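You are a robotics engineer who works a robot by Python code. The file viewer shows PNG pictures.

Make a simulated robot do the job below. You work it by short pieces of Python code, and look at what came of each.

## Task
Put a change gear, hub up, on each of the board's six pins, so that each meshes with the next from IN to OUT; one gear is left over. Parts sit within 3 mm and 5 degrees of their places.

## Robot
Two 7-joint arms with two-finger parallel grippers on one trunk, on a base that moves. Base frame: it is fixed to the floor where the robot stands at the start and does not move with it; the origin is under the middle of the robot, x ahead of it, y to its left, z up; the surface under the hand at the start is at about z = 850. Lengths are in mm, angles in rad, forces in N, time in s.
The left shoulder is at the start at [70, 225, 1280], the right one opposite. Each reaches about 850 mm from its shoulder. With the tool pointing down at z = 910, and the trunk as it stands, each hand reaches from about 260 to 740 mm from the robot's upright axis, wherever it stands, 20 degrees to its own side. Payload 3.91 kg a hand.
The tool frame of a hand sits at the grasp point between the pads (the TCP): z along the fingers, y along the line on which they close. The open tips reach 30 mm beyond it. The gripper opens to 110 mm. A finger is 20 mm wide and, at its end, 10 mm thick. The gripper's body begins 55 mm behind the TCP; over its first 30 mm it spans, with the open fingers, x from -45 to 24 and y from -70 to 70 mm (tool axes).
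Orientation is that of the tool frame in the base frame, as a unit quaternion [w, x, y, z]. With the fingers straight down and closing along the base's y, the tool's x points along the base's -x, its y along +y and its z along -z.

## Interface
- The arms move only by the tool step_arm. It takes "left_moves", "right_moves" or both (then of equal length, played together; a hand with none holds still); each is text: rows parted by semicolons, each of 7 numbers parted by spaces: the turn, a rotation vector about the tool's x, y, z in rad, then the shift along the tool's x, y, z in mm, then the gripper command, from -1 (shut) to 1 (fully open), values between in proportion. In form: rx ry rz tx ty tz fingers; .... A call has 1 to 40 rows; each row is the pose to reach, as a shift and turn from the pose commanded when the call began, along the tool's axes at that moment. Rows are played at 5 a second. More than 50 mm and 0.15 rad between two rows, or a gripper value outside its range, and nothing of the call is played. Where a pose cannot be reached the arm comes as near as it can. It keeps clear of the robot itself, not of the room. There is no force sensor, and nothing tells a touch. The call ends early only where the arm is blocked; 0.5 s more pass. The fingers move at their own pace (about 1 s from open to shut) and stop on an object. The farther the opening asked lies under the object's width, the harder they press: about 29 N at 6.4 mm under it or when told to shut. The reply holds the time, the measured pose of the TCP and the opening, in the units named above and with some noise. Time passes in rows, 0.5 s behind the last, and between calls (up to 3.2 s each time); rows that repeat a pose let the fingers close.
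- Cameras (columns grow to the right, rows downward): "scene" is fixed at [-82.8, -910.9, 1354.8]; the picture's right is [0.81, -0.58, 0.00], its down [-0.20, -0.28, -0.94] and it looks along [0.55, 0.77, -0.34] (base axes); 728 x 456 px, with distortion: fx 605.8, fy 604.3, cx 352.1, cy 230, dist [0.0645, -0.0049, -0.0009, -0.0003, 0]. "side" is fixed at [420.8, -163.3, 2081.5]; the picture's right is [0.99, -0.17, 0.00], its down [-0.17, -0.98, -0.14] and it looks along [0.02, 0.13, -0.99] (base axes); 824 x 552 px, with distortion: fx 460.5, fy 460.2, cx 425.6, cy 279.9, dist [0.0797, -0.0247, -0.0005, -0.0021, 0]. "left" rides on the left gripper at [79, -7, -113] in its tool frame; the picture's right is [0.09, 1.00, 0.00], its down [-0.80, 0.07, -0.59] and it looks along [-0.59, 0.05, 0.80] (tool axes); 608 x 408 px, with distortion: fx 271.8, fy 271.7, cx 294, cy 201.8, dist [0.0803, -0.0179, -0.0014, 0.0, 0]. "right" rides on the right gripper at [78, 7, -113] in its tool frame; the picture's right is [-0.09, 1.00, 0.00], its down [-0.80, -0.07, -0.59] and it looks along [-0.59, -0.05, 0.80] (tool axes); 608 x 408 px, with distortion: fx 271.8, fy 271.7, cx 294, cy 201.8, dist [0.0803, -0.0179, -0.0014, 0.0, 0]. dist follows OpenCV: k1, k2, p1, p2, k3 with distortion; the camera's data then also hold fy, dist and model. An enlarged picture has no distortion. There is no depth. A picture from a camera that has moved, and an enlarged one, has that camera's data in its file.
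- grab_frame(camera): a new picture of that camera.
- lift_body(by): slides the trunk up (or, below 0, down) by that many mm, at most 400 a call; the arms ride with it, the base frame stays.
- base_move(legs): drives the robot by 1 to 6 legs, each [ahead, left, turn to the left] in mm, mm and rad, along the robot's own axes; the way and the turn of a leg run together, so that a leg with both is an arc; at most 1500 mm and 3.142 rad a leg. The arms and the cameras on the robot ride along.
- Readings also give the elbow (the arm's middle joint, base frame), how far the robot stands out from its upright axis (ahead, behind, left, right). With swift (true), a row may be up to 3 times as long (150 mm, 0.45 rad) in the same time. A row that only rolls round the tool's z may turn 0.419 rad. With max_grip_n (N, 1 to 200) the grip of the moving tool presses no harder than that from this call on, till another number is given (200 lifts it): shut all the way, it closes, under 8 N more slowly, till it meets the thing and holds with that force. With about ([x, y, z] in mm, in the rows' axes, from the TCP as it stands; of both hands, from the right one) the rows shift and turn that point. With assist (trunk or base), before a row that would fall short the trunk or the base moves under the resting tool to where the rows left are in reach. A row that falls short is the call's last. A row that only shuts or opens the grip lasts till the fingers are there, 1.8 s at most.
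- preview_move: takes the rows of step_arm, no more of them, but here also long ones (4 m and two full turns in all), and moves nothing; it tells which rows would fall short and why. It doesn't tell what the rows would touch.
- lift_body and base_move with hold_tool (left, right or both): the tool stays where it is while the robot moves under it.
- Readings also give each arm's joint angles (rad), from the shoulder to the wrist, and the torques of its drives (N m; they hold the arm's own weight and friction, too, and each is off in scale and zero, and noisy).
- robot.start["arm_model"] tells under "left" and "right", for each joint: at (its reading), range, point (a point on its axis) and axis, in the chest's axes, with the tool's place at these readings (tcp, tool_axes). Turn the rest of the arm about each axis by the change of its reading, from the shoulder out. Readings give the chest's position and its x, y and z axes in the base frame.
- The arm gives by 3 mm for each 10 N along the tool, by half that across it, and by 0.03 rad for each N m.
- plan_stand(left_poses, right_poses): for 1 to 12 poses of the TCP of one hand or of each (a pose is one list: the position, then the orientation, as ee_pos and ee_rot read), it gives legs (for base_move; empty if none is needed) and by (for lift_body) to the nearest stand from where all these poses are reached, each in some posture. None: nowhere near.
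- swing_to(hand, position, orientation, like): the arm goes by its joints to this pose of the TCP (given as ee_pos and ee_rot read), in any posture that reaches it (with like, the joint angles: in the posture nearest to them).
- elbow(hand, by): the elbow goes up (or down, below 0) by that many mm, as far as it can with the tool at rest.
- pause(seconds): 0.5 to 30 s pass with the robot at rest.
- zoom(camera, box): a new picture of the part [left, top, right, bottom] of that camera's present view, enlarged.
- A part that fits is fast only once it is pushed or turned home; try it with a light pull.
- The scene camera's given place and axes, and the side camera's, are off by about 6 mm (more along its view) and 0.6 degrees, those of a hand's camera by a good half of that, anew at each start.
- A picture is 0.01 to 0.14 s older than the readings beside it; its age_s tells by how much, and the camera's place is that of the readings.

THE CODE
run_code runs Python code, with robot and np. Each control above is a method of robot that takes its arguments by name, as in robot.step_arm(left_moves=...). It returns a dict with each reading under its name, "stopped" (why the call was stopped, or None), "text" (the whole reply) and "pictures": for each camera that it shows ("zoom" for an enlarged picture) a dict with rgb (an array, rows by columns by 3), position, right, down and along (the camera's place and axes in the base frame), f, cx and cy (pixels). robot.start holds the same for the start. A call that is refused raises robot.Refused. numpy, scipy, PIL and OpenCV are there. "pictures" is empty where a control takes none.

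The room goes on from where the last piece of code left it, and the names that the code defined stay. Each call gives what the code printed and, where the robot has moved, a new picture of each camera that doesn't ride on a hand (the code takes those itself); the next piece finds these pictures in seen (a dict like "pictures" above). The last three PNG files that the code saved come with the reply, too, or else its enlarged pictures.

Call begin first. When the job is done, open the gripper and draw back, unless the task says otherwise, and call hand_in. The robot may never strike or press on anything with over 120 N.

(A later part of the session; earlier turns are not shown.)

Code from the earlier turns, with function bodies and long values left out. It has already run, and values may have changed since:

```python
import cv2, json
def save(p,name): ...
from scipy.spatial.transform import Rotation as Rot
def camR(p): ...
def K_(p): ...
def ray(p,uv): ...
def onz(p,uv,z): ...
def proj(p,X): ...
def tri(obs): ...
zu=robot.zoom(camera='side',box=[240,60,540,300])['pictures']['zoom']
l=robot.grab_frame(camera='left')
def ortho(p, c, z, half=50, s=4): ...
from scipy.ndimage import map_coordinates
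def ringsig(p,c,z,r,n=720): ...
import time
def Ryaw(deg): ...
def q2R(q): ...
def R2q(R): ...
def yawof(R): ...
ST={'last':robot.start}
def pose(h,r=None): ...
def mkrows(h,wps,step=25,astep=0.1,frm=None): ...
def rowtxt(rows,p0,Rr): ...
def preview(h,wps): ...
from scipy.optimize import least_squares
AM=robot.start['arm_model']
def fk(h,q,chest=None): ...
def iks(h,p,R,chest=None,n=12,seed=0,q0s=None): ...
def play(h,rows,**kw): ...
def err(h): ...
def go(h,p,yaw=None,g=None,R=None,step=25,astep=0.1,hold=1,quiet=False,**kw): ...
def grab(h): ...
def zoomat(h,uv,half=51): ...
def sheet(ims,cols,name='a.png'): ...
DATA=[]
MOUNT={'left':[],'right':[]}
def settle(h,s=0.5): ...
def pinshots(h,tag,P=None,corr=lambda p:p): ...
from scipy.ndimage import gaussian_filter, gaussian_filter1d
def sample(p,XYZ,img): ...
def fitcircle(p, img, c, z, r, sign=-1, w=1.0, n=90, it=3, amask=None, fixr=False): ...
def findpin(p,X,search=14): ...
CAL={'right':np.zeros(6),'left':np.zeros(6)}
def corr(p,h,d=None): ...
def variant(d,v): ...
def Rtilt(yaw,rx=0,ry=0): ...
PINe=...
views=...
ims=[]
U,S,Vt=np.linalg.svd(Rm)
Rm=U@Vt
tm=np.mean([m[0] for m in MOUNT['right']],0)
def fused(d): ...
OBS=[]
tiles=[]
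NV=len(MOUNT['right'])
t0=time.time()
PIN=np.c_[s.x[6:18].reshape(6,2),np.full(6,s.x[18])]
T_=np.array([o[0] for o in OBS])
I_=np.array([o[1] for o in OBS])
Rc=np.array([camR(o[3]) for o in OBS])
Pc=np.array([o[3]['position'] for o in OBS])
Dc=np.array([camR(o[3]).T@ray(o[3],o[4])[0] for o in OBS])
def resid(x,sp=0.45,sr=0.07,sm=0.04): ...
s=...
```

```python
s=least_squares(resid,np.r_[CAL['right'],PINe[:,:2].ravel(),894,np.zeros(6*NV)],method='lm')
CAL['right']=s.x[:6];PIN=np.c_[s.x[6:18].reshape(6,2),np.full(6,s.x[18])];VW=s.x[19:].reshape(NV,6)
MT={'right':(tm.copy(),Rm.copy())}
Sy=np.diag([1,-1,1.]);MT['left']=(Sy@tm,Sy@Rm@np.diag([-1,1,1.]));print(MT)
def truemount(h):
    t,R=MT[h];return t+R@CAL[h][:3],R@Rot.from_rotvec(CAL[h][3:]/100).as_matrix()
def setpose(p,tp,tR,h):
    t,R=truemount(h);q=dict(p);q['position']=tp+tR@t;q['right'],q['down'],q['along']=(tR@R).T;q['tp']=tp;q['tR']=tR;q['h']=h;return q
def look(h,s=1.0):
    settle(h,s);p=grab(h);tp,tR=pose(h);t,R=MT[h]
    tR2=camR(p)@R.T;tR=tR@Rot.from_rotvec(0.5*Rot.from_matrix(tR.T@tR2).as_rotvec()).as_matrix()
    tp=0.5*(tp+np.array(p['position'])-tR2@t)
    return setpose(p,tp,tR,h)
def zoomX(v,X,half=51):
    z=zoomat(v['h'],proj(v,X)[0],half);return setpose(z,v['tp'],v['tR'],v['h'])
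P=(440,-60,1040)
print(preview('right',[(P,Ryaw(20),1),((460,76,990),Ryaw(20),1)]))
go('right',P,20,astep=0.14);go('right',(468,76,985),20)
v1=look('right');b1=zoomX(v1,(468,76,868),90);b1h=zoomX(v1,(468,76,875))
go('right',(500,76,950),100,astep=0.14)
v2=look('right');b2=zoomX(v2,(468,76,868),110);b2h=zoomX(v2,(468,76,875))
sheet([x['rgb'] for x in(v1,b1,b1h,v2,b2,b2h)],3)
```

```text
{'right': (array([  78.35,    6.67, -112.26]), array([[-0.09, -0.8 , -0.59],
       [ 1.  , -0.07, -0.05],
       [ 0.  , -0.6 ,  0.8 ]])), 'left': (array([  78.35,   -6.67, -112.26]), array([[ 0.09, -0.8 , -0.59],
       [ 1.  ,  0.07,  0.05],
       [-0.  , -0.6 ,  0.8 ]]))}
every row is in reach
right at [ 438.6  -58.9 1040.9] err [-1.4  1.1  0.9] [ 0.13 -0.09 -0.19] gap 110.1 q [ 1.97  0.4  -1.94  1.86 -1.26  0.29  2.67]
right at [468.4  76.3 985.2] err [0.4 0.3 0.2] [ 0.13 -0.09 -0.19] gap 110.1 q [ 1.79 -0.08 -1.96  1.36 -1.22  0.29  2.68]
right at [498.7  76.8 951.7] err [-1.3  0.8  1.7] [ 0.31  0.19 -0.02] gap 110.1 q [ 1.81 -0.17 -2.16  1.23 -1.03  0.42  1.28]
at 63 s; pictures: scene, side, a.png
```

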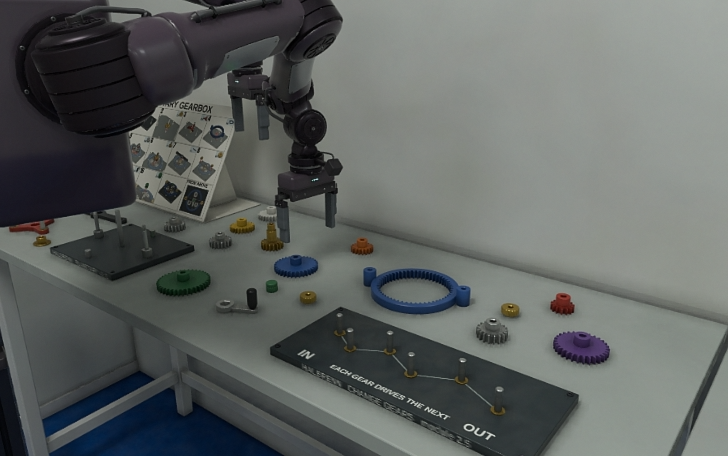

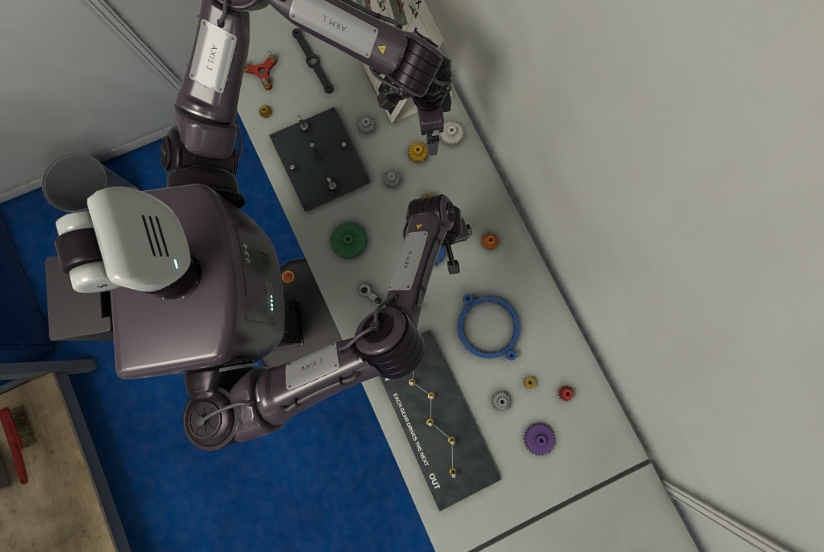

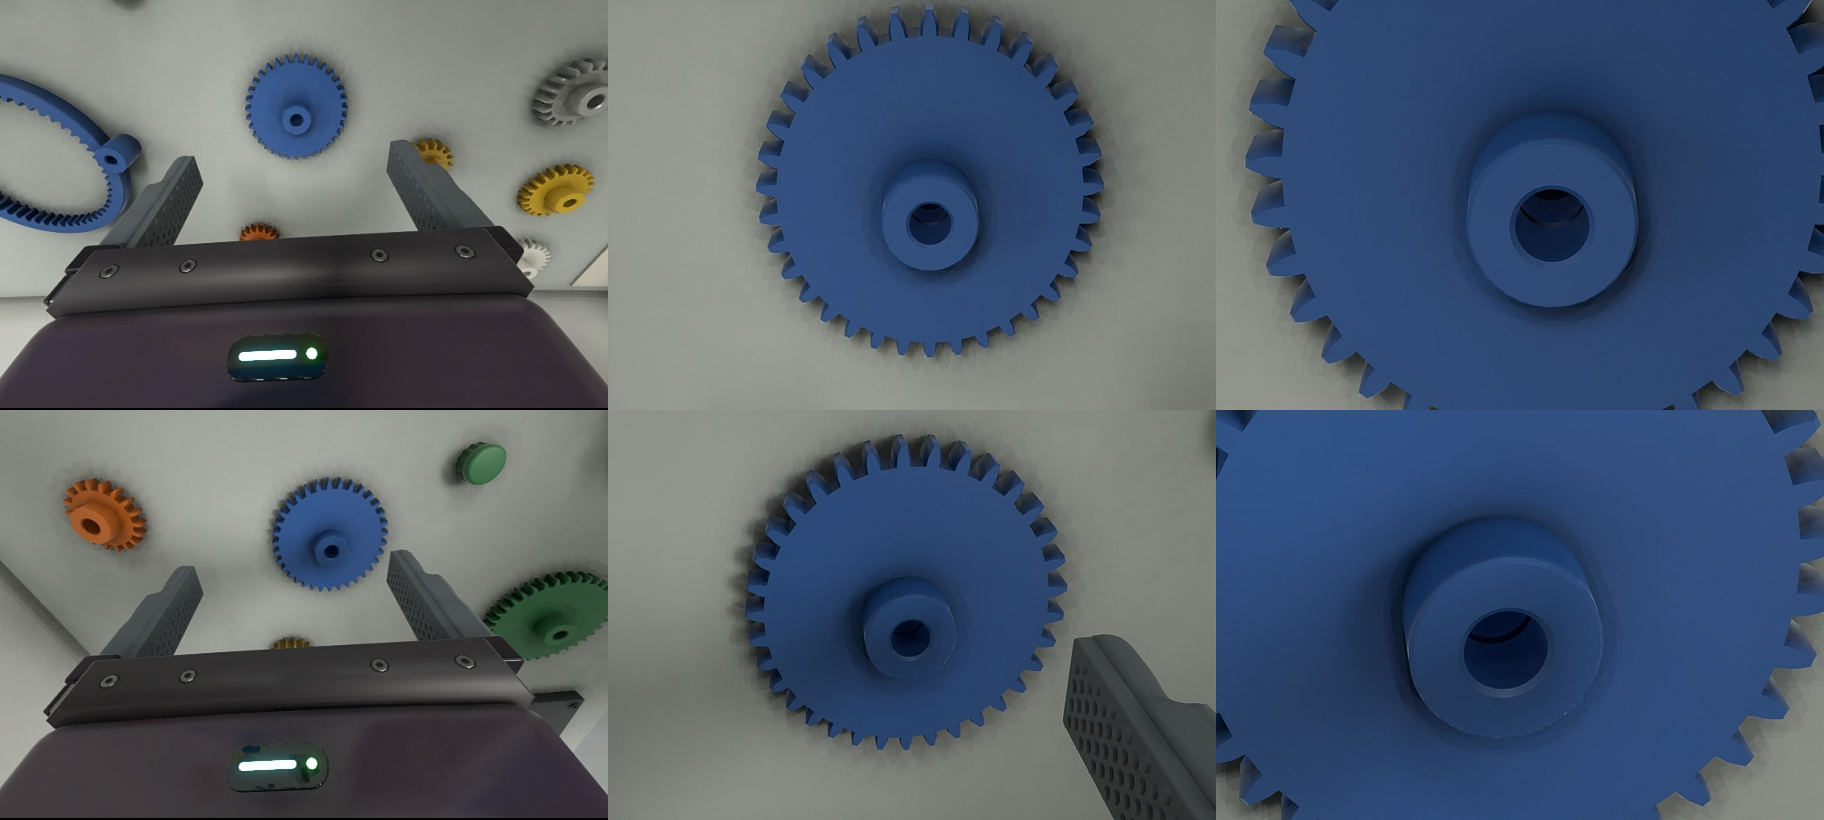

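```python
X,e=tri([(b1h,(1552-1216,226)),(b2h,(1505-1216,652-410))]);print(X,e)
for b in(b1h,b2h):
    im=np.log(b['rgb'][...,2].astype(float)+5)
    print(fitcircle(b,im,X,X[2],5.3,sign=1,w=0.8)[:3],fitcircle(b,im,X,X[2],12,sign=0,w=0.8)[:3])
ims=[]
for b in (b1,b2):
    o=ortho(b,X,862,50,8).copy()
    for r in(42.5-3.125,45): cv2.circle(o,(400,400),int(r*8),(255,255,0),1)
    ims.append(o)
sheet(ims,2)
```

```text
[469.53  81.03 875.58] [0.16, 0.16]
(array([469.59,  81.12, 875.58]), np.float64(5.135760347780019), 0.9888888888888889) (array([469.54,  81.11, 875.58]), np.float64(11.946624692803196), 0.8)
(array([469.47,  80.65, 875.58]), np.float64(5.154921888979189), 1.0) (array([469.49,  80.63, 875.58]), np.float64(11.974894684130502), 0.8666666666666667)
at 63 s; pictures: a.png
```

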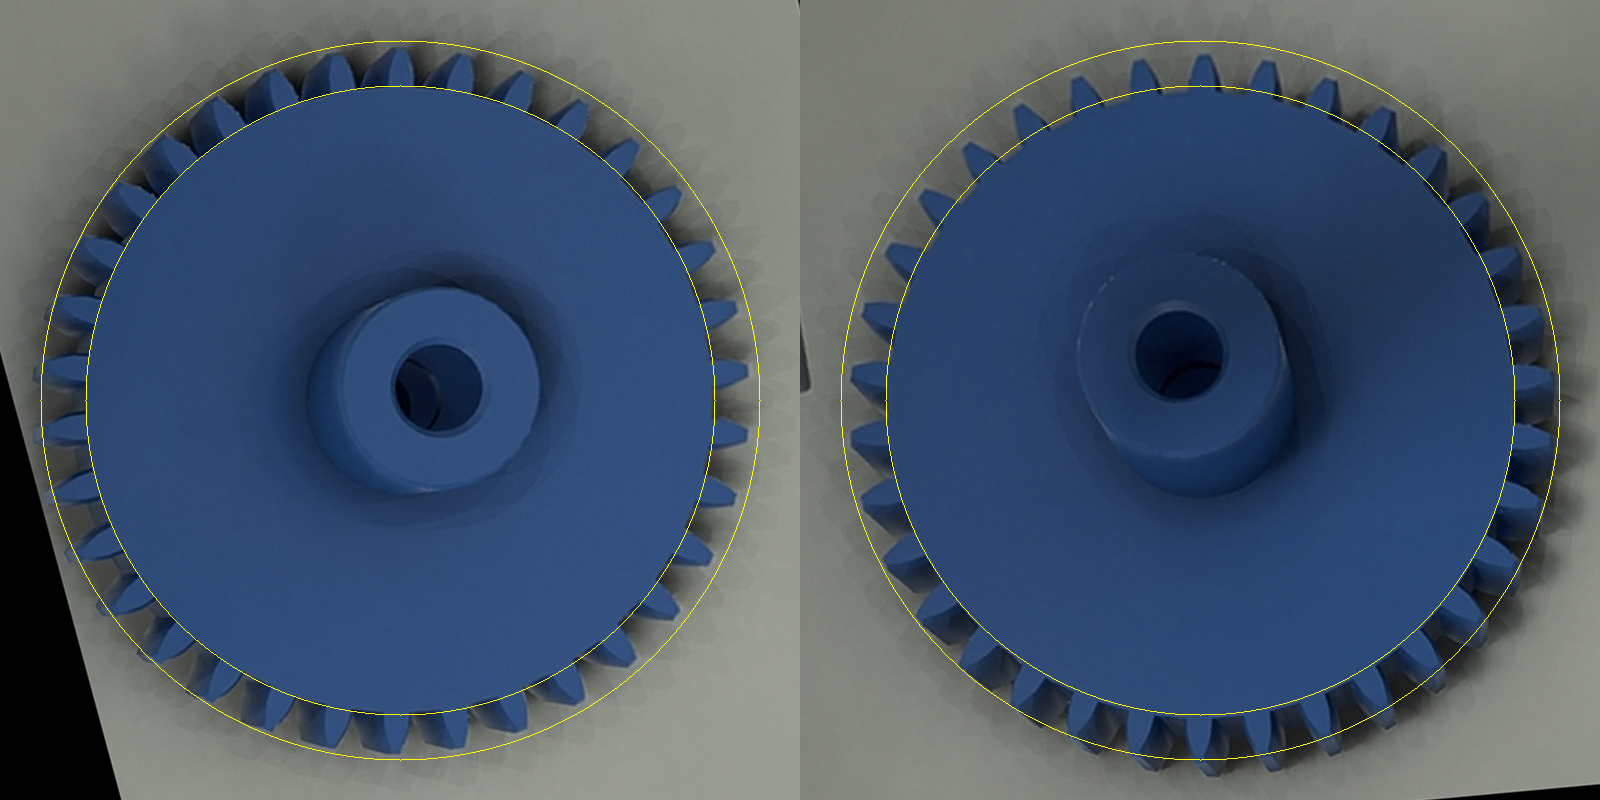

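```python
def polar(p,c,z,rs,angs):
    X=np.stack([c[0]+np.cos(angs)[None,:]*rs[:,None],c[1]+np.sin(angs)[None,:]*rs[:,None],np.full((len(rs),len(angs)),z)],-1)
    return np.stack([sample(p,X,p['rgb'][...,k].astype(float)) for k in range(3)],-1)
ims=[]
for b,c in((b1,(469.57,81.12)),(b2,(469.48,80.64))):
  for z in (861,861.6,862.2):
    N=34;rs=np.linspace(46,37,181);an=np.arange(N*160)*2*np.pi/(N*160)
    Pm=polar(b,c,z,rs,an).reshape(181,N,160,3);m=np.median(Pm,axis=1)
    ims.append(cv2.resize(np.clip(np.hstack([m,m])*1.6,0,255).astype(np.uint8),None,fx=1.8,fy=1.8))
sheet(ims,3)
```

```text
at 63 s; pictures: a.png
```

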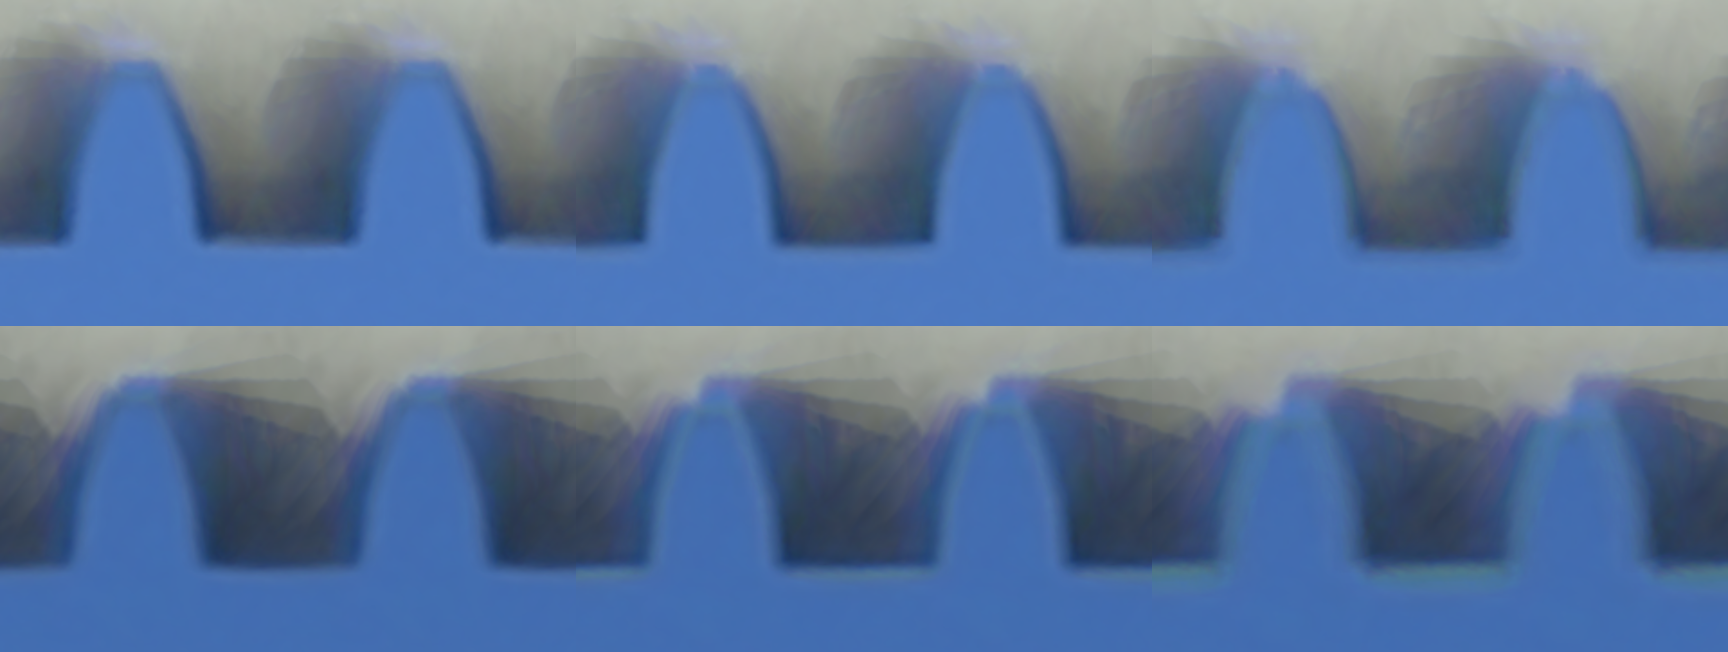

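```python
NT=dict(red=14,orange=18,yellow=22,white=26,purple=30,blue=34,green=38)
inv=lambda a:np.tan(a)-a
def halfang(N,r,t=2.6):
    rp=1.25*N;rb=rp*np.cos(np.radians(20));return t/(2*rp)+inv(np.radians(20))-inv(np.arccos(np.minimum(rb/r,1)))
def gearmodel(N):
    rp=1.25*N;rf=rp-3.125;P=[];Nn=[]
    for k in range(N):
        a0=2*np.pi*k/N
        for sg in(-1,1):
            for r in rp+np.array([-2.2,-1.3,-0.4,0.5]):
                f=lambda r:r*np.array([np.cos(a0+sg*halfang(N,r)),np.sin(a0+sg*halfang(N,r))])
                t=f(r+.05)-f(r-.05);t/=np.linalg.norm(t);P.append(f(r));Nn.append(sg*np.array([-t[1],t[0]]))
        for da in(-.12,0,.12):
            a=a0+(0.5+da)*2*np.pi/N;u=np.array([np.cos(a),np.sin(a)]);P.append(rf*u);Nn.append(u)
    P=np.c_[np.array(P),np.zeros(len(P))];Nn=np.c_[np.array(Nn),np.zeros(len(Nn))]
    return P,Nn
def outline(N):
    rp=1.25*N;rs=np.linspace(rp-3.125,rp+1.7,7);o=[]
    for k in range(N):
        a0=2*np.pi*k/N
        for r,sg in [(r,-1) for r in rs]+[(r,1) for r in rs[::-1]]:
            a=a0+sg*halfang(N,r);o.append((r*np.cos(a),r*np.sin(a),0))
    return np.array(o)
HB=14.6;RB=5.15
def gR(x): return Rot.from_rotvec([x[3],x[4],0]).as_matrix()@Rot.from_euler('z',x[5]).as_matrix()
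def limg(p):
    if 'lg' not in p: p['lg']=np.log(p['rgb'].astype(float)+12)
    return p['lg']
def edges(p,X,Nw,w,n=41):
    d=np.linspace(-w,w,n);XX=X[:,None,:]+Nw[:,None,:]*d[None,:,None]
    uv=proj(p,XX.reshape(-1,3)).reshape(len(X),n,2);H,W=p['rgb'].shape[:2]
    ok=((uv[...,0]>1)&(uv[...,0]<W-2)&(uv[...,1]>1)&(uv[...,1]<H-2)).all(1)
    S=np.stack([map_coordinates(limg(p)[...,k],[uv[...,1],uv[...,0]],order=1,mode='nearest') for k in range(3)],-1)
    g=np.linalg.norm(gaussian_filter1d(S,0.09/(d[1]-d[0]),axis=1,order=1,mode='nearest'),axis=-1)/(d[1]-d[0])
    pk=(g[:,1:-1]>=g[:,:-2])&(g[:,1:-1]>g[:,2:])&(g[:,1:-1]>np.maximum(0.25,0.3*g.max(1))[:,None])
    ok&=pk.any(1);j=pk.argmax(1)+1;i=np.arange(len(X))
    a,b,c=g[i,j-1],g[i,j],g[i,j+1];dd=d[j]+(d[1]-d[0])*0.5*(a-c)/np.minimum(a-2*b+c,-1e-9)
    return X+Nw*dd[:,None],ok
def fingermask(p,X,gap):
    # True where the ray to X is not blocked by a finger or the gripper body
    if 'tp' not in p or gap is None: return np.ones(len(X),bool)
    o=p['tR'].T@(p['position']-p['tp']);Y=(X-p['tp'])@p['tR'];ok=np.ones(len(X),bool)
    for z in np.arange(-55,31,2.5):
        t=(z-o[2])/(Y[:,2]-o[2]);Q=o+(Y-o)*t[:,None];th=12 if z>12 else 18
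        ok&=~((t<1)&(np.abs(Q[:,0])<12)&(np.abs(Q[:,1])>gap/2-1)&(np.abs(Q[:,1])<gap/2+th))
    t=(-55-o[2])/(Y[:,2]-o[2]);ok&=(o+(Y-o)*t[:,None])[:,0]>25
    return ok
def fitgear(ps,N,x0,free=(0,1,5),gap=None,ws=(0.9,0.6,0.45,0.4),bore=True,extra=None,hb=None,zsig=None):
    # x=[cx,cy,z of the face,rx,ry,phase]
    x=np.array(x0,float);P,Nn=gearmodel(N);nt=len(P);free=list(free);hb=HB if hb is None else hb
    if bore:
        a=np.arange(60)*np.pi/30;u=np.c_[np.cos(a),np.sin(a),0*a];P=np.r_[P,u*RB+[0,0,hb]];Nn=np.r_[Nn,u]
    for w in ws:
        R=gR(x);X=P@R.T+x[:3];Nw=Nn@R.T;O=[];D=[];I=[]
        for p in ps:
            E,ok=edges(p,X,Nw,w);ok&=fingermask(p,X,gap)
            if extra is not None: ok&=extra(p,X)
            O.append(np.tile(p['position'],(ok.sum(),1)));D.append(E[ok]-p['position']);I.append(np.where(ok)[0])
        O,D,I=map(np.concatenate,(O,D,I))
        def f(y):
            xx=x.copy();xx[free]=y;R=gR(xx);o=(O-xx[:3])@R;d=D@R
            Q=o+d*((P[I,2]-o[:,2])/d[:,2])[:,None];return ((Q-P[I])*Nn[I]).sum(1)
        s=least_squares(f,x[free],loss='cauchy',f_scale=0.12,x_scale=np.array([1,1,1,.02,.02,.02])[free]);x[free]=s.x
    e=s.fun;info=dict(n=len(e),inl=round(float((np.abs(e)<0.15).mean()),2),med=round(float(np.median(e[I<nt])),3),mad=round(float(np.median(np.abs(e))),3))
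    if bore and (I>=nt).any(): info['bore']=round(float(np.median(np.abs(e[I>=nt]))),3)
    return x,info
def phase0(ps,N,x,gap=None,extra=None):
    R=gR(np.r_[x[:5],0]);a=np.arange(N*24)*2*np.pi/(N*24);rp=1.25*N;tot=0
    u=np.c_[np.cos(a),np.sin(a),0*a]@R.T
    for p in ps:
        H,W=p['rgb'].shape[:2]
        def smp(r):
            X=x[:3]+u*r;uv=proj(p,X);ok=(uv[:,0]>1)&(uv[:,0]<W-2)&(uv[:,1]>1)&(uv[:,1]<H-2)&fingermask(p,X,gap)
            if extra is not None: ok&=extra(p,X)
            return np.stack([map_coordinates(limg(p)[...,k],[uv[:,1],uv[:,0]],order=1,mode='nearest') for k in range(3)],-1),ok
        ref,ok0=smp(rp-4.2)
        for r in(rp-1.5,rp-0.7):
            S,ok=smp(r);ok&=ok0;m=np.exp(-np.linalg.norm(S-ref,axis=1)/0.25)
            if ok.sum()>30: tot+=((m[ok]-m[ok].mean())*np.exp(1j*N*a[ok])).sum()
    return np.angle(tot)/N
def overlay(p,N,x,img=None):
    im=p['rgb'].copy() if img is None else img;R=gR(x);a=np.arange(60)*np.pi/30;u=np.c_[np.cos(a),np.sin(a),0*a]
    for C in(outline(N),u*RB+[0,0,HB],u*12+[0,0,HB]):
        cv2.polylines(im,[np.round(proj(p,C@R.T+x[:3])*16).astype(np.int32)],True,(0,255,255),1,cv2.LINE_AA,4)
    return im
ims=[]
for ps in([b1,b1h],[b2,b2h]):
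    x=np.array([469.5,80.9,861,0,0,0.]);x[5]=phase0(ps,34,x);print(np.degrees(x[5]))
    y,i=fitgear(ps,34,x,free=(0,1,2,5),bore=False,gap=110);print(y[:3],np.degrees(y[3:]),i)
    y2,i=fitgear(ps,34,x,free=(0,1,2,3,4,5),bore=False,gap=110);print(y2[:3],np.degrees(y2[3:]),i)
    for hb in(14,14.5,15):
        c=fitcircle(ps[1],np.log(ps[1]['rgb'][...,2]+5.),y,y[2]+hb,5.15,sign=1,w=0.8);print('  ',hb,c[0]-y[:3],c[1])
    ims+=[overlay(p,34,y) for p in ps]
sheet(ims,2)
```

```text
4.903577313925265
[470.06  81.27 860.06] [0.   0.   4.86] {'n': 538, 'inl': 0.65, 'med': -0.098, 'mad': 0.109}
[470.06  81.27 860.01] [ 0.07 -0.09  4.85] {'n': 538, 'inl': 0.63, 'med': -0.099, 'mad': 0.107}
   14 [ 0.06  0.02 14.  ] 5.171846236420861
   14.5 [-0.11 -0.04 14.5 ] 5.159969612705131
   15 [-0.29 -0.09 15.  ] 5.147011451766941
5.027772523442492
[469.38  80.93 860.61] [0.   0.   5.04] {'n': 495, 'inl': 0.69, 'med': -0.075, 'mad': 0.098}
[469.39  80.91 860.7 ] [-0.08 -0.07  5.03] {'n': 494, 'inl': 0.69, 'med': -0.076, 'mad': 0.098}
   14 [-0.1   0.15 14.  ] 5.181516448501968
   14.5 [-0.   -0.08 14.5 ] 5.167149177617377
   15 [ 0.09 -0.3  15.  ] 5.153611960446864
at 63 s; pictures: a.png
```

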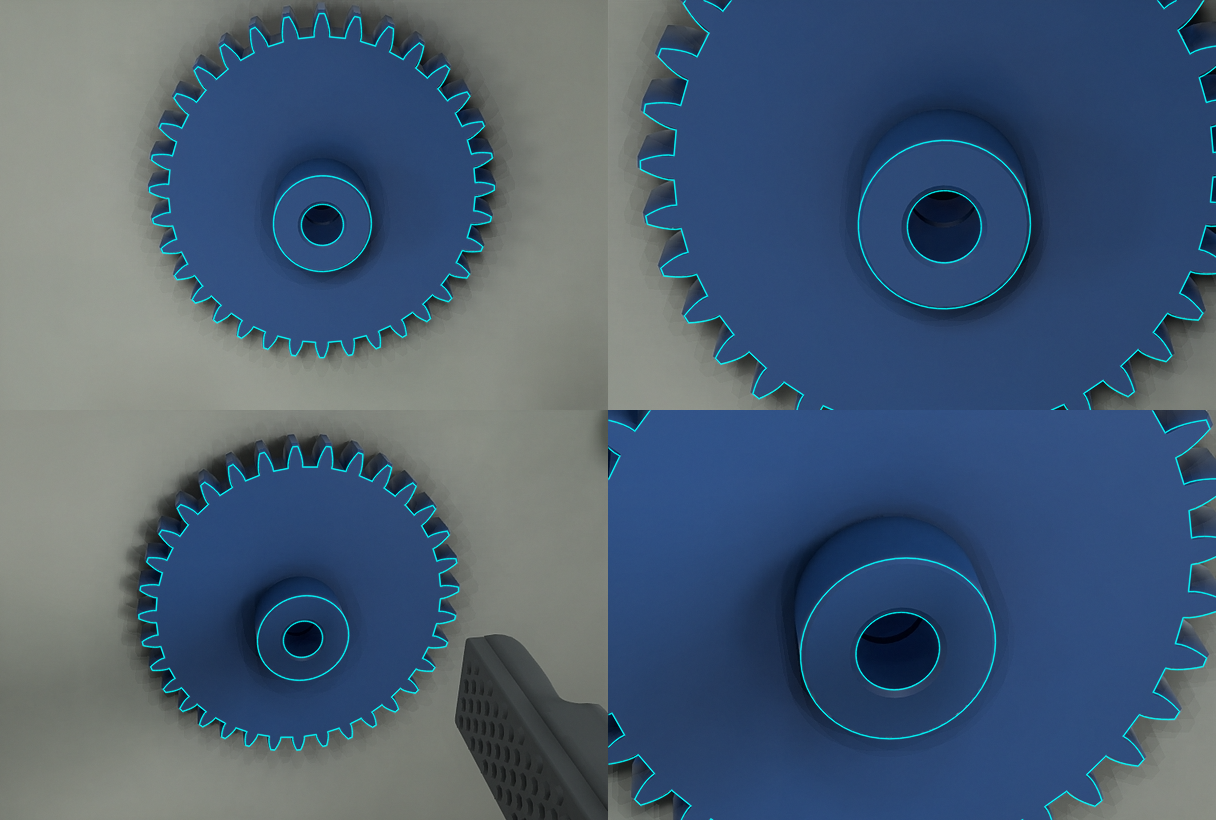

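```python
HB=14.25
_gm=gearmodel
def gearmodel(N):
    P,Nn=_gm(N);return P-0.08*Nn,Nn
def fingerov(v,gap):
    ims=[]
    for sg in(-1,1):
        z=zoomX(v,v['tp']+v['tR']@[0,sg*(gap/2+3),22]);im=z['rgb'].copy()
        C=np.array([[10,sg*gap/2,0],[10,sg*gap/2,30],[-10,sg*gap/2,30],[-10,sg*gap/2,0]]);C2=np.array([[10,sg*gap/2,30],[10,sg*(gap/2+10),30],[10,sg*(gap/2+10),10]])
        for c in(C,C2): cv2.polylines(im,[np.round(proj(z,c@v['tR'].T+v['tp'])*16).astype(np.int32)],False,(0,255,255),1,cv2.LINE_AA,4)
        ims.append(im)
    return ims
ims=fingerov(v2,110)
# washer height
W=[]
for d in DATA:
    if d['tag'] in (0,1,9,14,15,16,10):
        q=corr(corr(d['f'],'right',VW[d['tag']]),'right');X=PIN[d['pin']];im=q['rgb'].astype(float);y=(im[...,0]-im[...,2])/(im[...,0]+im[...,2]+10)
        try:c2,r2,q2,pts=fitcircle(q,y,X,864.5,9,w=1.2,it=3)
        except Exception: continue
        if q2>0.7:
            v=c2-q['position'];t=np.dot(X[:2]-q['position'][:2],v[:2])/np.dot(v[:2],v[:2]);W.append((q['position']+t*v)[2])
print(np.array(W),np.median(W))
z=robot.zoom(camera='scene',box=[255,240,335,292])['pictures']['zoom'];ims.append(z['rgb'])
z=robot.zoom(camera='scene',box=[545,320,625,372])['pictures']['zoom'];ims.append(z['rgb'])
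sheet(ims,2)
```

```text
[863.74 863.71 863.9  863.67 863.77 863.62 864.05 864.58 863.8  863.59 863.89] 863.7749090148017
at 63 s; pictures: a.png
```

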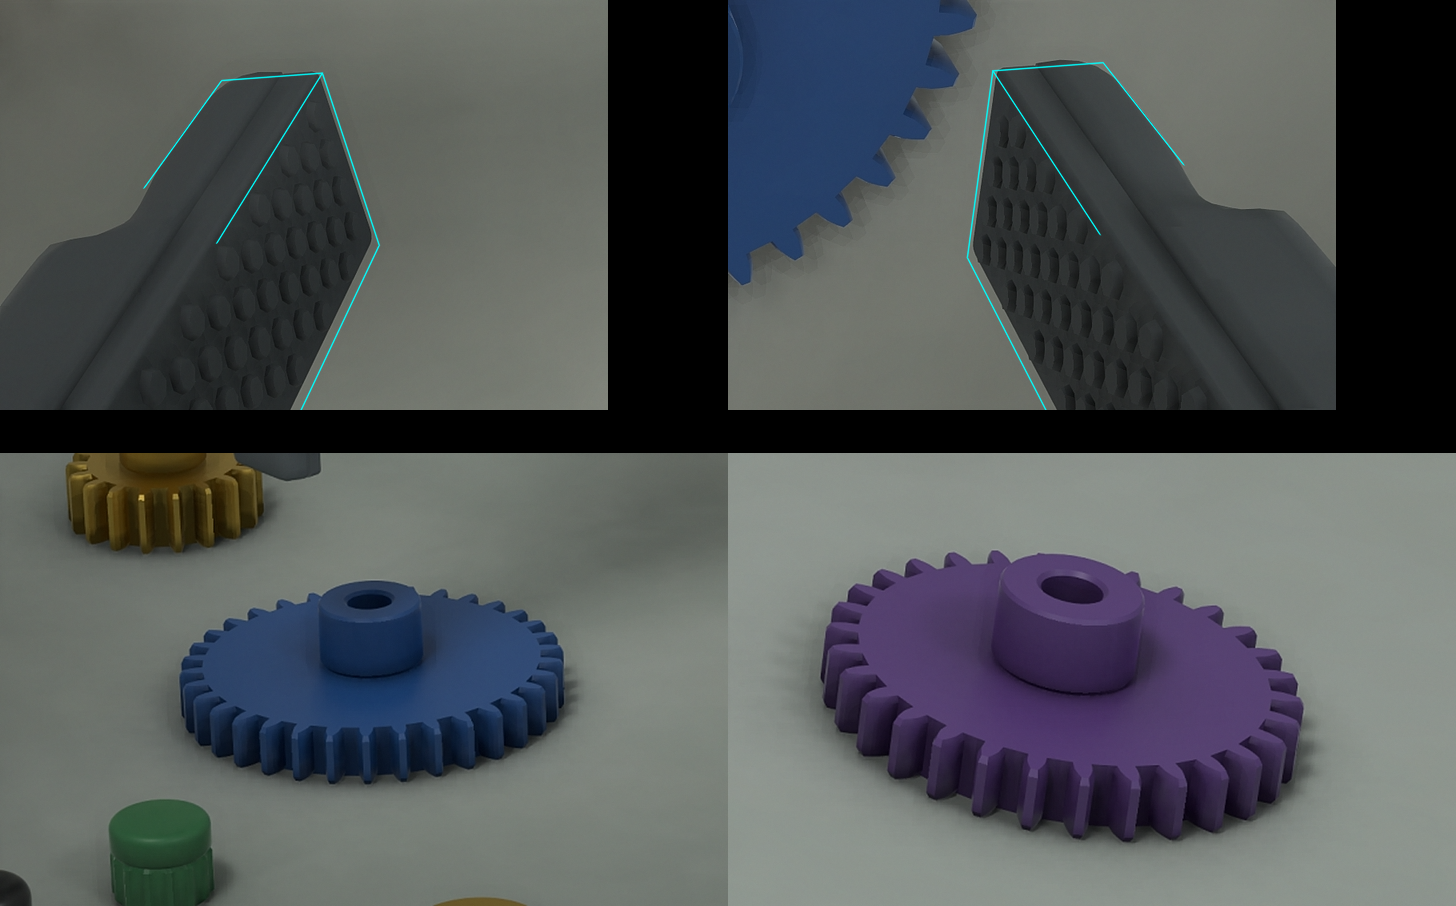

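```python
go('right',(470,40,1030),80);go('right',(430,-330,1040),20,step=35,astep=0.14)
pl=l['pictures']['left'];zc=robot.zoom(camera='scene',box=[110,90,290,250])['pictures']['zoom']
print('card bottom right',tri([(zc,(372,373)),(pl,(429,9))]),tri([(zc,(372,373)),(zu,(415,142))]))
print('card top right',tri([(zc,(455,48)),(pl,(556,297))]))
print('base back right',tri([(zc,(532,323)),(pl,(414,167))]))
print('white',onz(pl,(348,150),876),'yellow',onz(pl,(334,68),876),'blue',onz(pl,(73,21),876))
print('table back edge',onz(pl,[(0,237),(230,203),(370,180)],851))
U=np.array([0.959,0.283,0]);print(onz(pl,[(0,237),(230,203),(370,180)],851)@U)
z=robot.zoom(camera='side',box=[330,0,510,180])['pictures']['zoom']
z2=robot.zoom(camera='scene',box=[560,250,728,380])['pictures']['zoom']
sheet([z['rgb'],z2['rgb']],2)
for y in(0,16,45,60,106):
    print(y,[ (round(o[0],2),o[1]) for o in iks('left',np.array([586,395,893.]),Ryaw(y),q0s=[np.array(ST['last']['left_joint angles'])])])
```

```text
right at [ 469.2   40.1 1032.3] err [-0.8  0.1  2.3] [-0.09 -0.07  0.02] gap 110.1 q [ 1.93  0.04 -1.97  1.52 -1.21  0.38  1.65]
right at [ 430.3 -330.8 1039.6] err [ 0.3 -0.8 -0.4] [-0.17  0.32  0.15] gap 110.1 q [ 2.12  1.15 -2.16  1.95 -1.42  0.17  1.97]
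card bottom right (array([433.14, 449.06, 867.92]), [4.91, 4.91]) (array([433.44, 445.02, 869.03]), [3.19, 3.19])
card top right (array([ 539.58,  454.02, 1137.39]), [1.39, 1.39])
base back right (array([617.97, 505.75, 863.28]), [4.03, 4.03])
white [[588.22 399.53 876.  ]] yellow [[488.27 361.39 876.  ]] blue [[473.51  84.03 876.  ]]
table back edge [[ 827.11 -180.    851.  ]
 [ 715.29  224.33  851.  ]
 [ 648.81  452.18  851.  ]]
[742.25 749.45 750.17]
0 []
16 []
45 []
60 []
106 []
at 68 s; pictures: scene, side, a.png
```

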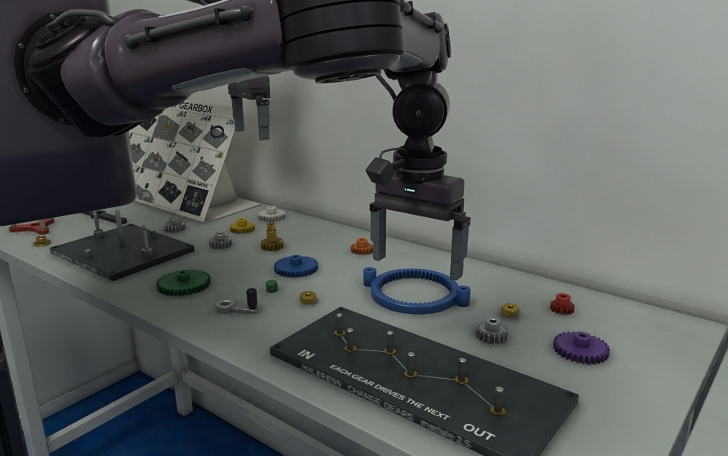

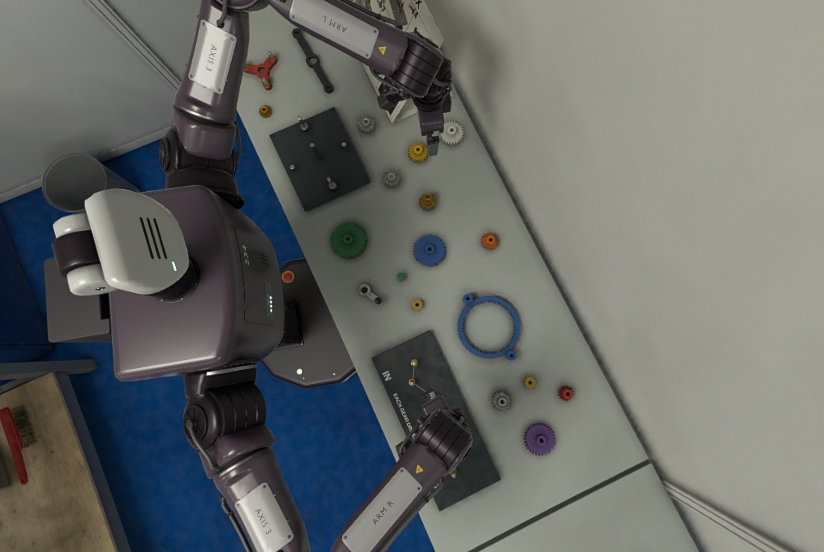

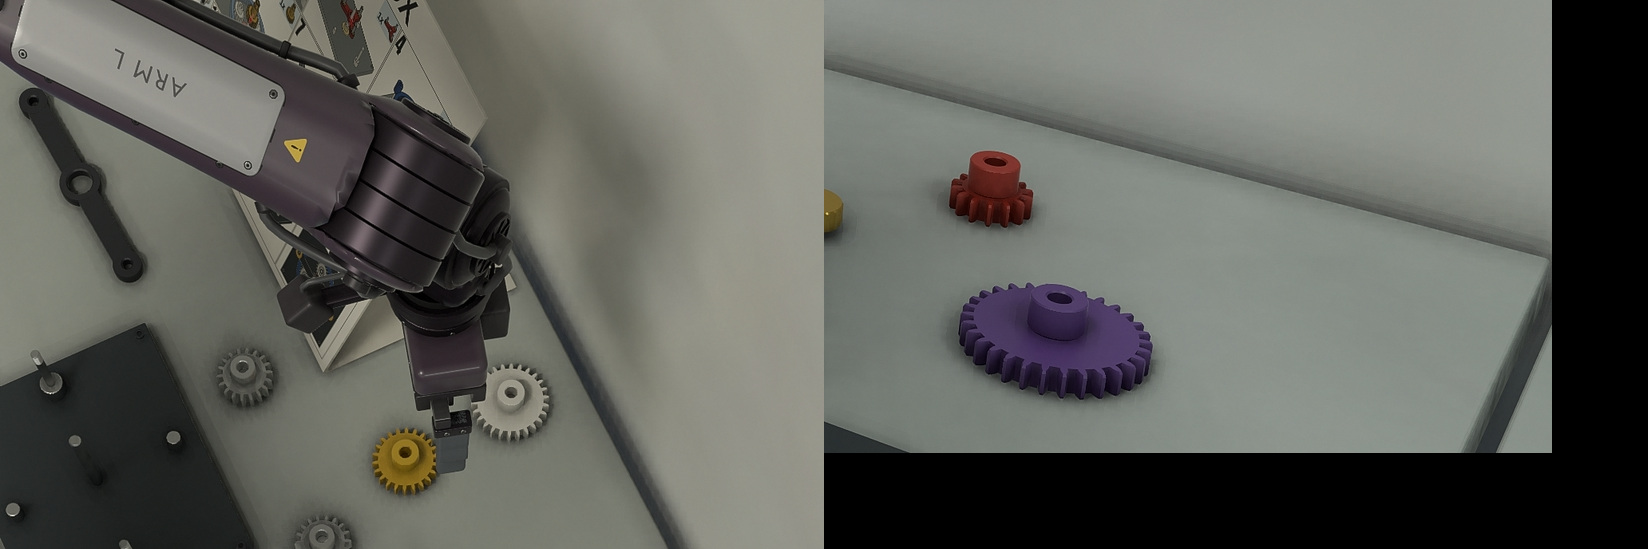

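```python
print('card top right',tri([(zc,(455,48)),(z,(486,120))]),tri([(pl,(556,297)),(z,(486,120))]))
V_=np.array([-0.283,0.959,0])
def ikfull(h,p,R,q0,chest=None,wreg=0.3,pull=None):
    rg=np.array(AM[h]['range']);q0=np.clip(q0,rg[:,0]+1e-3,rg[:,1]-1e-3)
    def f(q):
        P,Rt,_=fk(h,q,chest);U,S,Vt=np.linalg.svd(Rt);Rt=U@Vt
        return np.r_[(P-p),200*Rot.from_matrix(Rt@R.T).as_rotvec(),wreg*(q-q0)]
    s=least_squares(f,q0,bounds=(rg[:,0],rg[:,1]),max_nfev=300);return s.x,np.linalg.norm(s.fun[:6])
q0=np.array(ST['last']['left_joint angles'])
for y in(0,16,45):
    q,e=ikfull('left',np.array([588,399,893.]),Ryaw(y),q0);pts=np.array(fk('left',q)[2]);print(y,q,round(e,2));print(np.c_[pts@U,pts@V_,pts[:,2]][3:])
print(preview('left',[((560,330,1050),Ryaw(16),1),((588,399,1000),Ryaw(16),1),((588,399,893),Ryaw(16),1)]))
for o in iks('left',np.array([588,399,893.]),Ryaw(16),n=14): pts=np.array(fk('left',o[1])[2]);print(round(o[0],2),o[1]);print(np.c_[pts@U,pts@V_,pts[:,2]][3:])
```

```text
card top right (array([ 563.94,  488.76, 1129.12]), [9.02, 9.02]) (array([ 574.35,  495.87, 1111.95]), [0.24, 0.24])
0 [-1.15  2.57  0.21  1.34 -0.41  0.49  2.45] 36.36
[[ 405.97  280.09 1367.12]
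 [ 599.91  221.17 1165.74]
 [ 638.57  231.83 1102.35]
 [ 643.79  229.21 1047.66]]
16 [-1.15  2.57  0.21  1.34 -0.41  0.49  2.73] 36.36
[[ 405.97  280.09 1367.12]
 [ 599.91  221.16 1165.74]
 [ 638.56  231.81 1102.35]
 [ 643.79  229.2  1047.66]]
45 [-1.15  2.47  0.35  1.34 -0.58  0.45  3.  ] 49.74
[[ 398.94  304.14 1361.96]
 [ 601.64  222.59 1177.84]
 [ 635.88  236.46 1112.56]
 [ 640.99  234.27 1057.84]]
left hand would fall short: row 3 (row 3: joint 1, 2 at its end (1 is at the shoulder); short by 81.0 mm and 0.0 rad; another posture of the arm reaches the last pose; with assist the robot looks for a place from which the rows are in reach)
0.28 [ 1.51 -0.02  2.03  0.83  1.18  0.25 -2.17]
[[ 421.33  122.77 1254.59]
 [ 666.18  231.8  1155.62]
 [ 676.69  216.23 1083.01]
 [ 676.75  216.26 1028.  ]]
0.28 [ 0.61  0.19  0.15  1.08  0.47 -1.73 -0.43]
[[ 324.42  201.64 1051.79]
 [ 609.04  186.19 1071.35]
 [ 676.73  216.32 1083.  ]
 [ 676.75  216.26 1028.  ]]
0.26 [ 1.47  0.67 -1.92  0.82 -1.21  0.22  2.05]
[[ 414.22  289.89 1250.38]
 [ 669.17  201.78 1156.21]
 [ 676.8   216.22 1083.01]
 [ 676.75  216.26 1028.  ]]
0.22 [ 0.79  0.17  0.06  0.79  1.25 -1.66 -1.13]
[[ 360.88  182.68 1088.58]
 [ 644.33  148.94 1076.51]
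 [ 676.69  216.29 1083.  ]
 [ 676.75  216.25 1028.  ]]
at 68 s; pictures: scene, side
```

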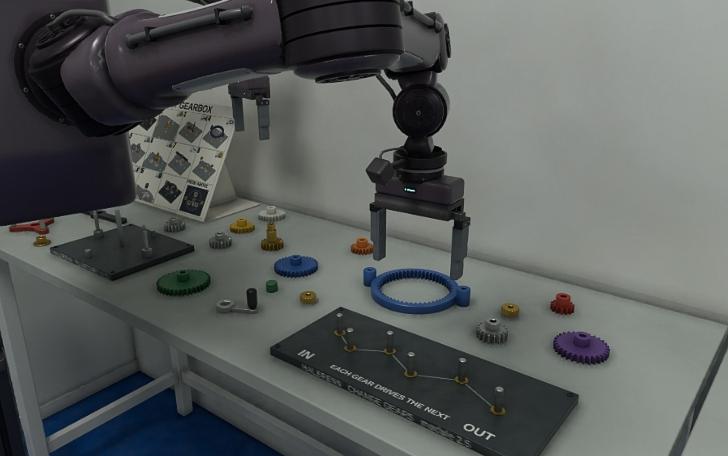

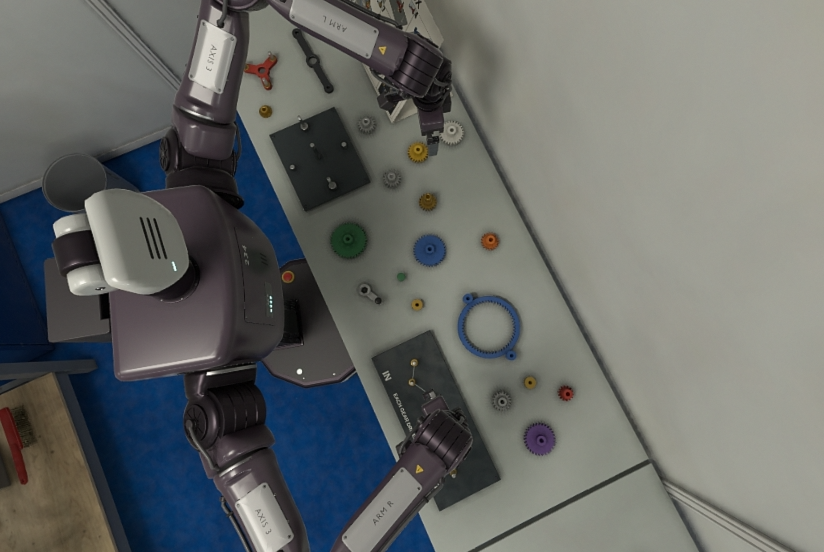

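```python
cp=np.array(ST['last']['chest position']);cR=np.array(ST['last']['chest axes']).T
for dz in(-80,-120,-150):
    for P in((588,399,893),(588,399,1000),(540,-5,893),(488,361,893)):
        q,e=ikfull('left',np.array(P,float),Ryaw(16),q0,chest=(cp+[0,0,dz],cR));pts=np.array(fk('left',q,(cp+[0,0,dz],cR))[2]);print(dz,P,q,round(e,2),np.c_[pts@U,pts@V_,pts[:,2]][3:5].round().tolist())
sc=seen['scene'];sd=seen['side']
for z_ in(980,1010,1040,1070): print(z_,onz(sc,(134,205),z_))
print(tri([(sc,(134,205)),(sd,(272,352))]))
zz=robot.zoom(camera='scene',box=[0,120,200,456])['pictures']['zoom'];z2=robot.zoom(camera='side',box=[100,170,380,410])['pictures']['zoom']
sheet([zz['rgb'],z2['rgb']],2)
```

```text
-80 (588, 399, 893) [-1.15  2.57  0.42  1.17 -0.79  0.64  2.51] 2.43 [[406.0, 277.0, 1289.0], [637.0, 191.0, 1143.0]]
-80 (588, 399, 1000) [-0.99  2.55  0.52  1.13 -1.12  0.72  2.31] 0.0 [[389.0, 283.0, 1327.0], [643.0, 180.0, 1247.0]]
-80 (540, -5, 893) [-1.15  2.57  0.93  1.84 -0.71  0.18  3.  ] 121.71 [[406.0, 270.0, 1297.0], [475.0, 21.0, 1175.0]]
-80 (488, 361, 893) [-0.99  2.27  0.56  1.67 -0.99  0.31  2.55] 0.0 [[364.0, 358.0, 1297.0], [551.0, 196.0, 1154.0]]
-120 (588, 399, 893) [-1.13  2.53  0.56  1.13 -1.01  0.63  2.36] 0.0 [[402.0, 286.0, 1254.0], [645.0, 186.0, 1144.0]]
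-120 (588, 399, 1000) [-0.96  2.57  0.58  1.07 -1.26  0.74  2.2 ] 0.0 [[386.0, 280.0, 1296.0], [647.0, 176.0, 1246.0]]
-120 (540, -5, 893) [-1.15  2.57  1.04  1.81 -0.82  0.23  3.  ] 110.7 [[405.0, 269.0, 1259.0], [476.0, 9.0, 1164.0]]
-120 (488, 361, 893) [-0.89  2.26  0.56  1.69 -1.07  0.36  2.54] 0.0 [[353.0, 363.0, 1274.0], [548.0, 193.0, 1153.0]]
-150 (588, 399, 893) [-1.06  2.53  0.54  1.14 -1.06  0.66  2.34] 0.0 [[396.0, 286.0, 1239.0], [644.0, 183.0, 1142.0]]
-150 (588, 399, 1000) [-0.98  2.57  0.7   0.97 -1.44  0.69  2.07] 0.0 [[388.0, 278.0, 1263.0], [654.0, 175.0, 1248.0]]
-150 (540, -5, 893) [-1.15  2.57  1.11  1.79 -0.91  0.26  3.  ] 104.34 [[405.0, 268.0, 1230.0], [476.0, 1.0, 1158.0]]
-150 (488, 361, 893) [-0.82  2.26  0.56  1.7  -1.13  0.4   2.52] 0.0 [[345.0, 365.0, 1256.0], [546.0, 191.0, 1152.0]]
980 [[243.61 312.22 980.  ]]
1010 [[ 217.48  214.32 1010.  ]]
1040 [[ 191.36  116.41 1040.  ]]
1070 [[ 165.23   18.51 1070.  ]]
(array([ 117.32, -130.03, 1118.92]), [8.42, 8.42])
at 68 s; pictures: a.png
```

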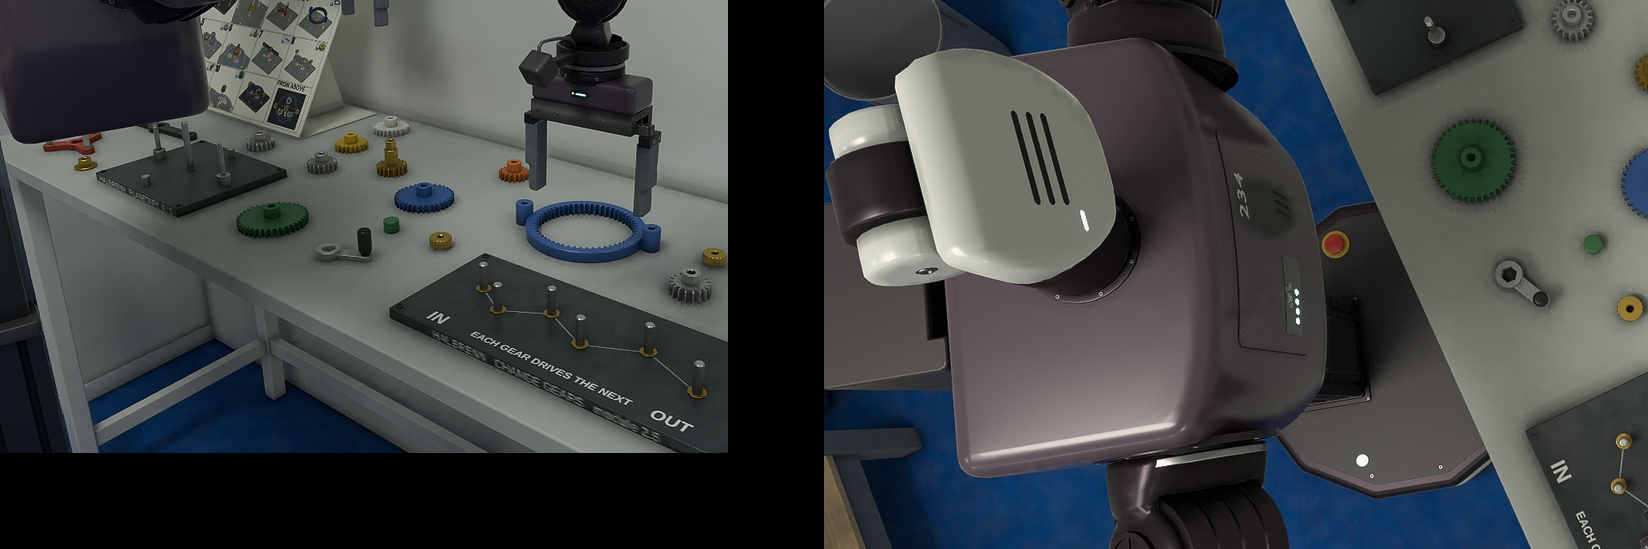

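```python
uvz=lambda X:np.c_[np.atleast_2d(X)@U,np.atleast_2d(X)@V_,np.atleast_2d(X)[:,2]].round()
for z_ in(150,300): print('base outline',z_,onz(z2,[(1280-824,440),(1320-824,485),(1375-824,497),(1450-824,493),(1490-824,463),(1375-824,203),(1320-824,222)],z_).round().tolist())
print('front-left leg top',uvz(onz(zz,[(28,178)],830)))
print('back-left leg foot',uvz(onz(zz,[(275,397)],0)))
print('left wall foot (scene)',uvz(onz(zz,[(212,337),(90,395)],0)))
print('left wall foot (side)',uvz(onz(sd,[(0,228),(160,143)],0)))
print('bench corner',uvz(onz(sd,[(55,375),(92,367),(110,540)],800)))
print('bin',uvz(onz(sd,[(75,182)],350)))
print('table right end',uvz(onz(sd,[(650,462),(470,550)],851)))
print('column',onz(sd,[(50,260),(50,340),(110,335)],1400), onz(sc,[(0,330),(22,456),(12,380)],700))
print(preview('left',[((380,280,1250),Ryaw(0),1)]))
print(preview('left',[((330,300,1280),Ryaw(0),1)]))
```

```text
base outline 150 [[-246.0, -127.0, 150.0], [-185.0, -218.0, 150.0], [-91.0, -255.0, 150.0], [42.0, -270.0, 150.0], [120.0, -230.0, 150.0], [-21.0, 273.0, 150.0], [-126.0, 255.0, 150.0]]
base outline 300 [[-194.0, -130.0, 300.0], [-138.0, -213.0, 300.0], [-52.0, -248.0, 300.0], [71.0, -262.0, 300.0], [143.0, -225.0, 300.0], [13.0, 239.0, 300.0], [-83.0, 222.0, 300.0]]
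front-left leg top [[192. 589. 830.]]
back-left leg foot [[728. 741.   0.]]
left wall foot (scene) [[ 792. 1122.    0.]
 [ 431. 1134.    0.]]
left wall foot (side) [[-1097.  1010.     0.]
 [ -335.  1091.     0.]]
bench corner [[-547.   82.  800.]
 [-458.   60.  800.]
 [-560. -362.  800.]]
bin [[-555.  848.  350.]]
table right end [[ 734. -784.  851.]
 [ 237. -771.  851.]]
column [[ -91.37   47.73 1400.  ]
 [ -98.23  -67.14 1400.  ]
 [ -18.8   -74.19 1400.  ]] [[-16.07 485.82 700.  ]
 [-43.81  21.42 700.  ]
 [-24.92 260.18 700.  ]]
every row is in reach
every row is in reach
at 68 s; pictures: scene, side
```

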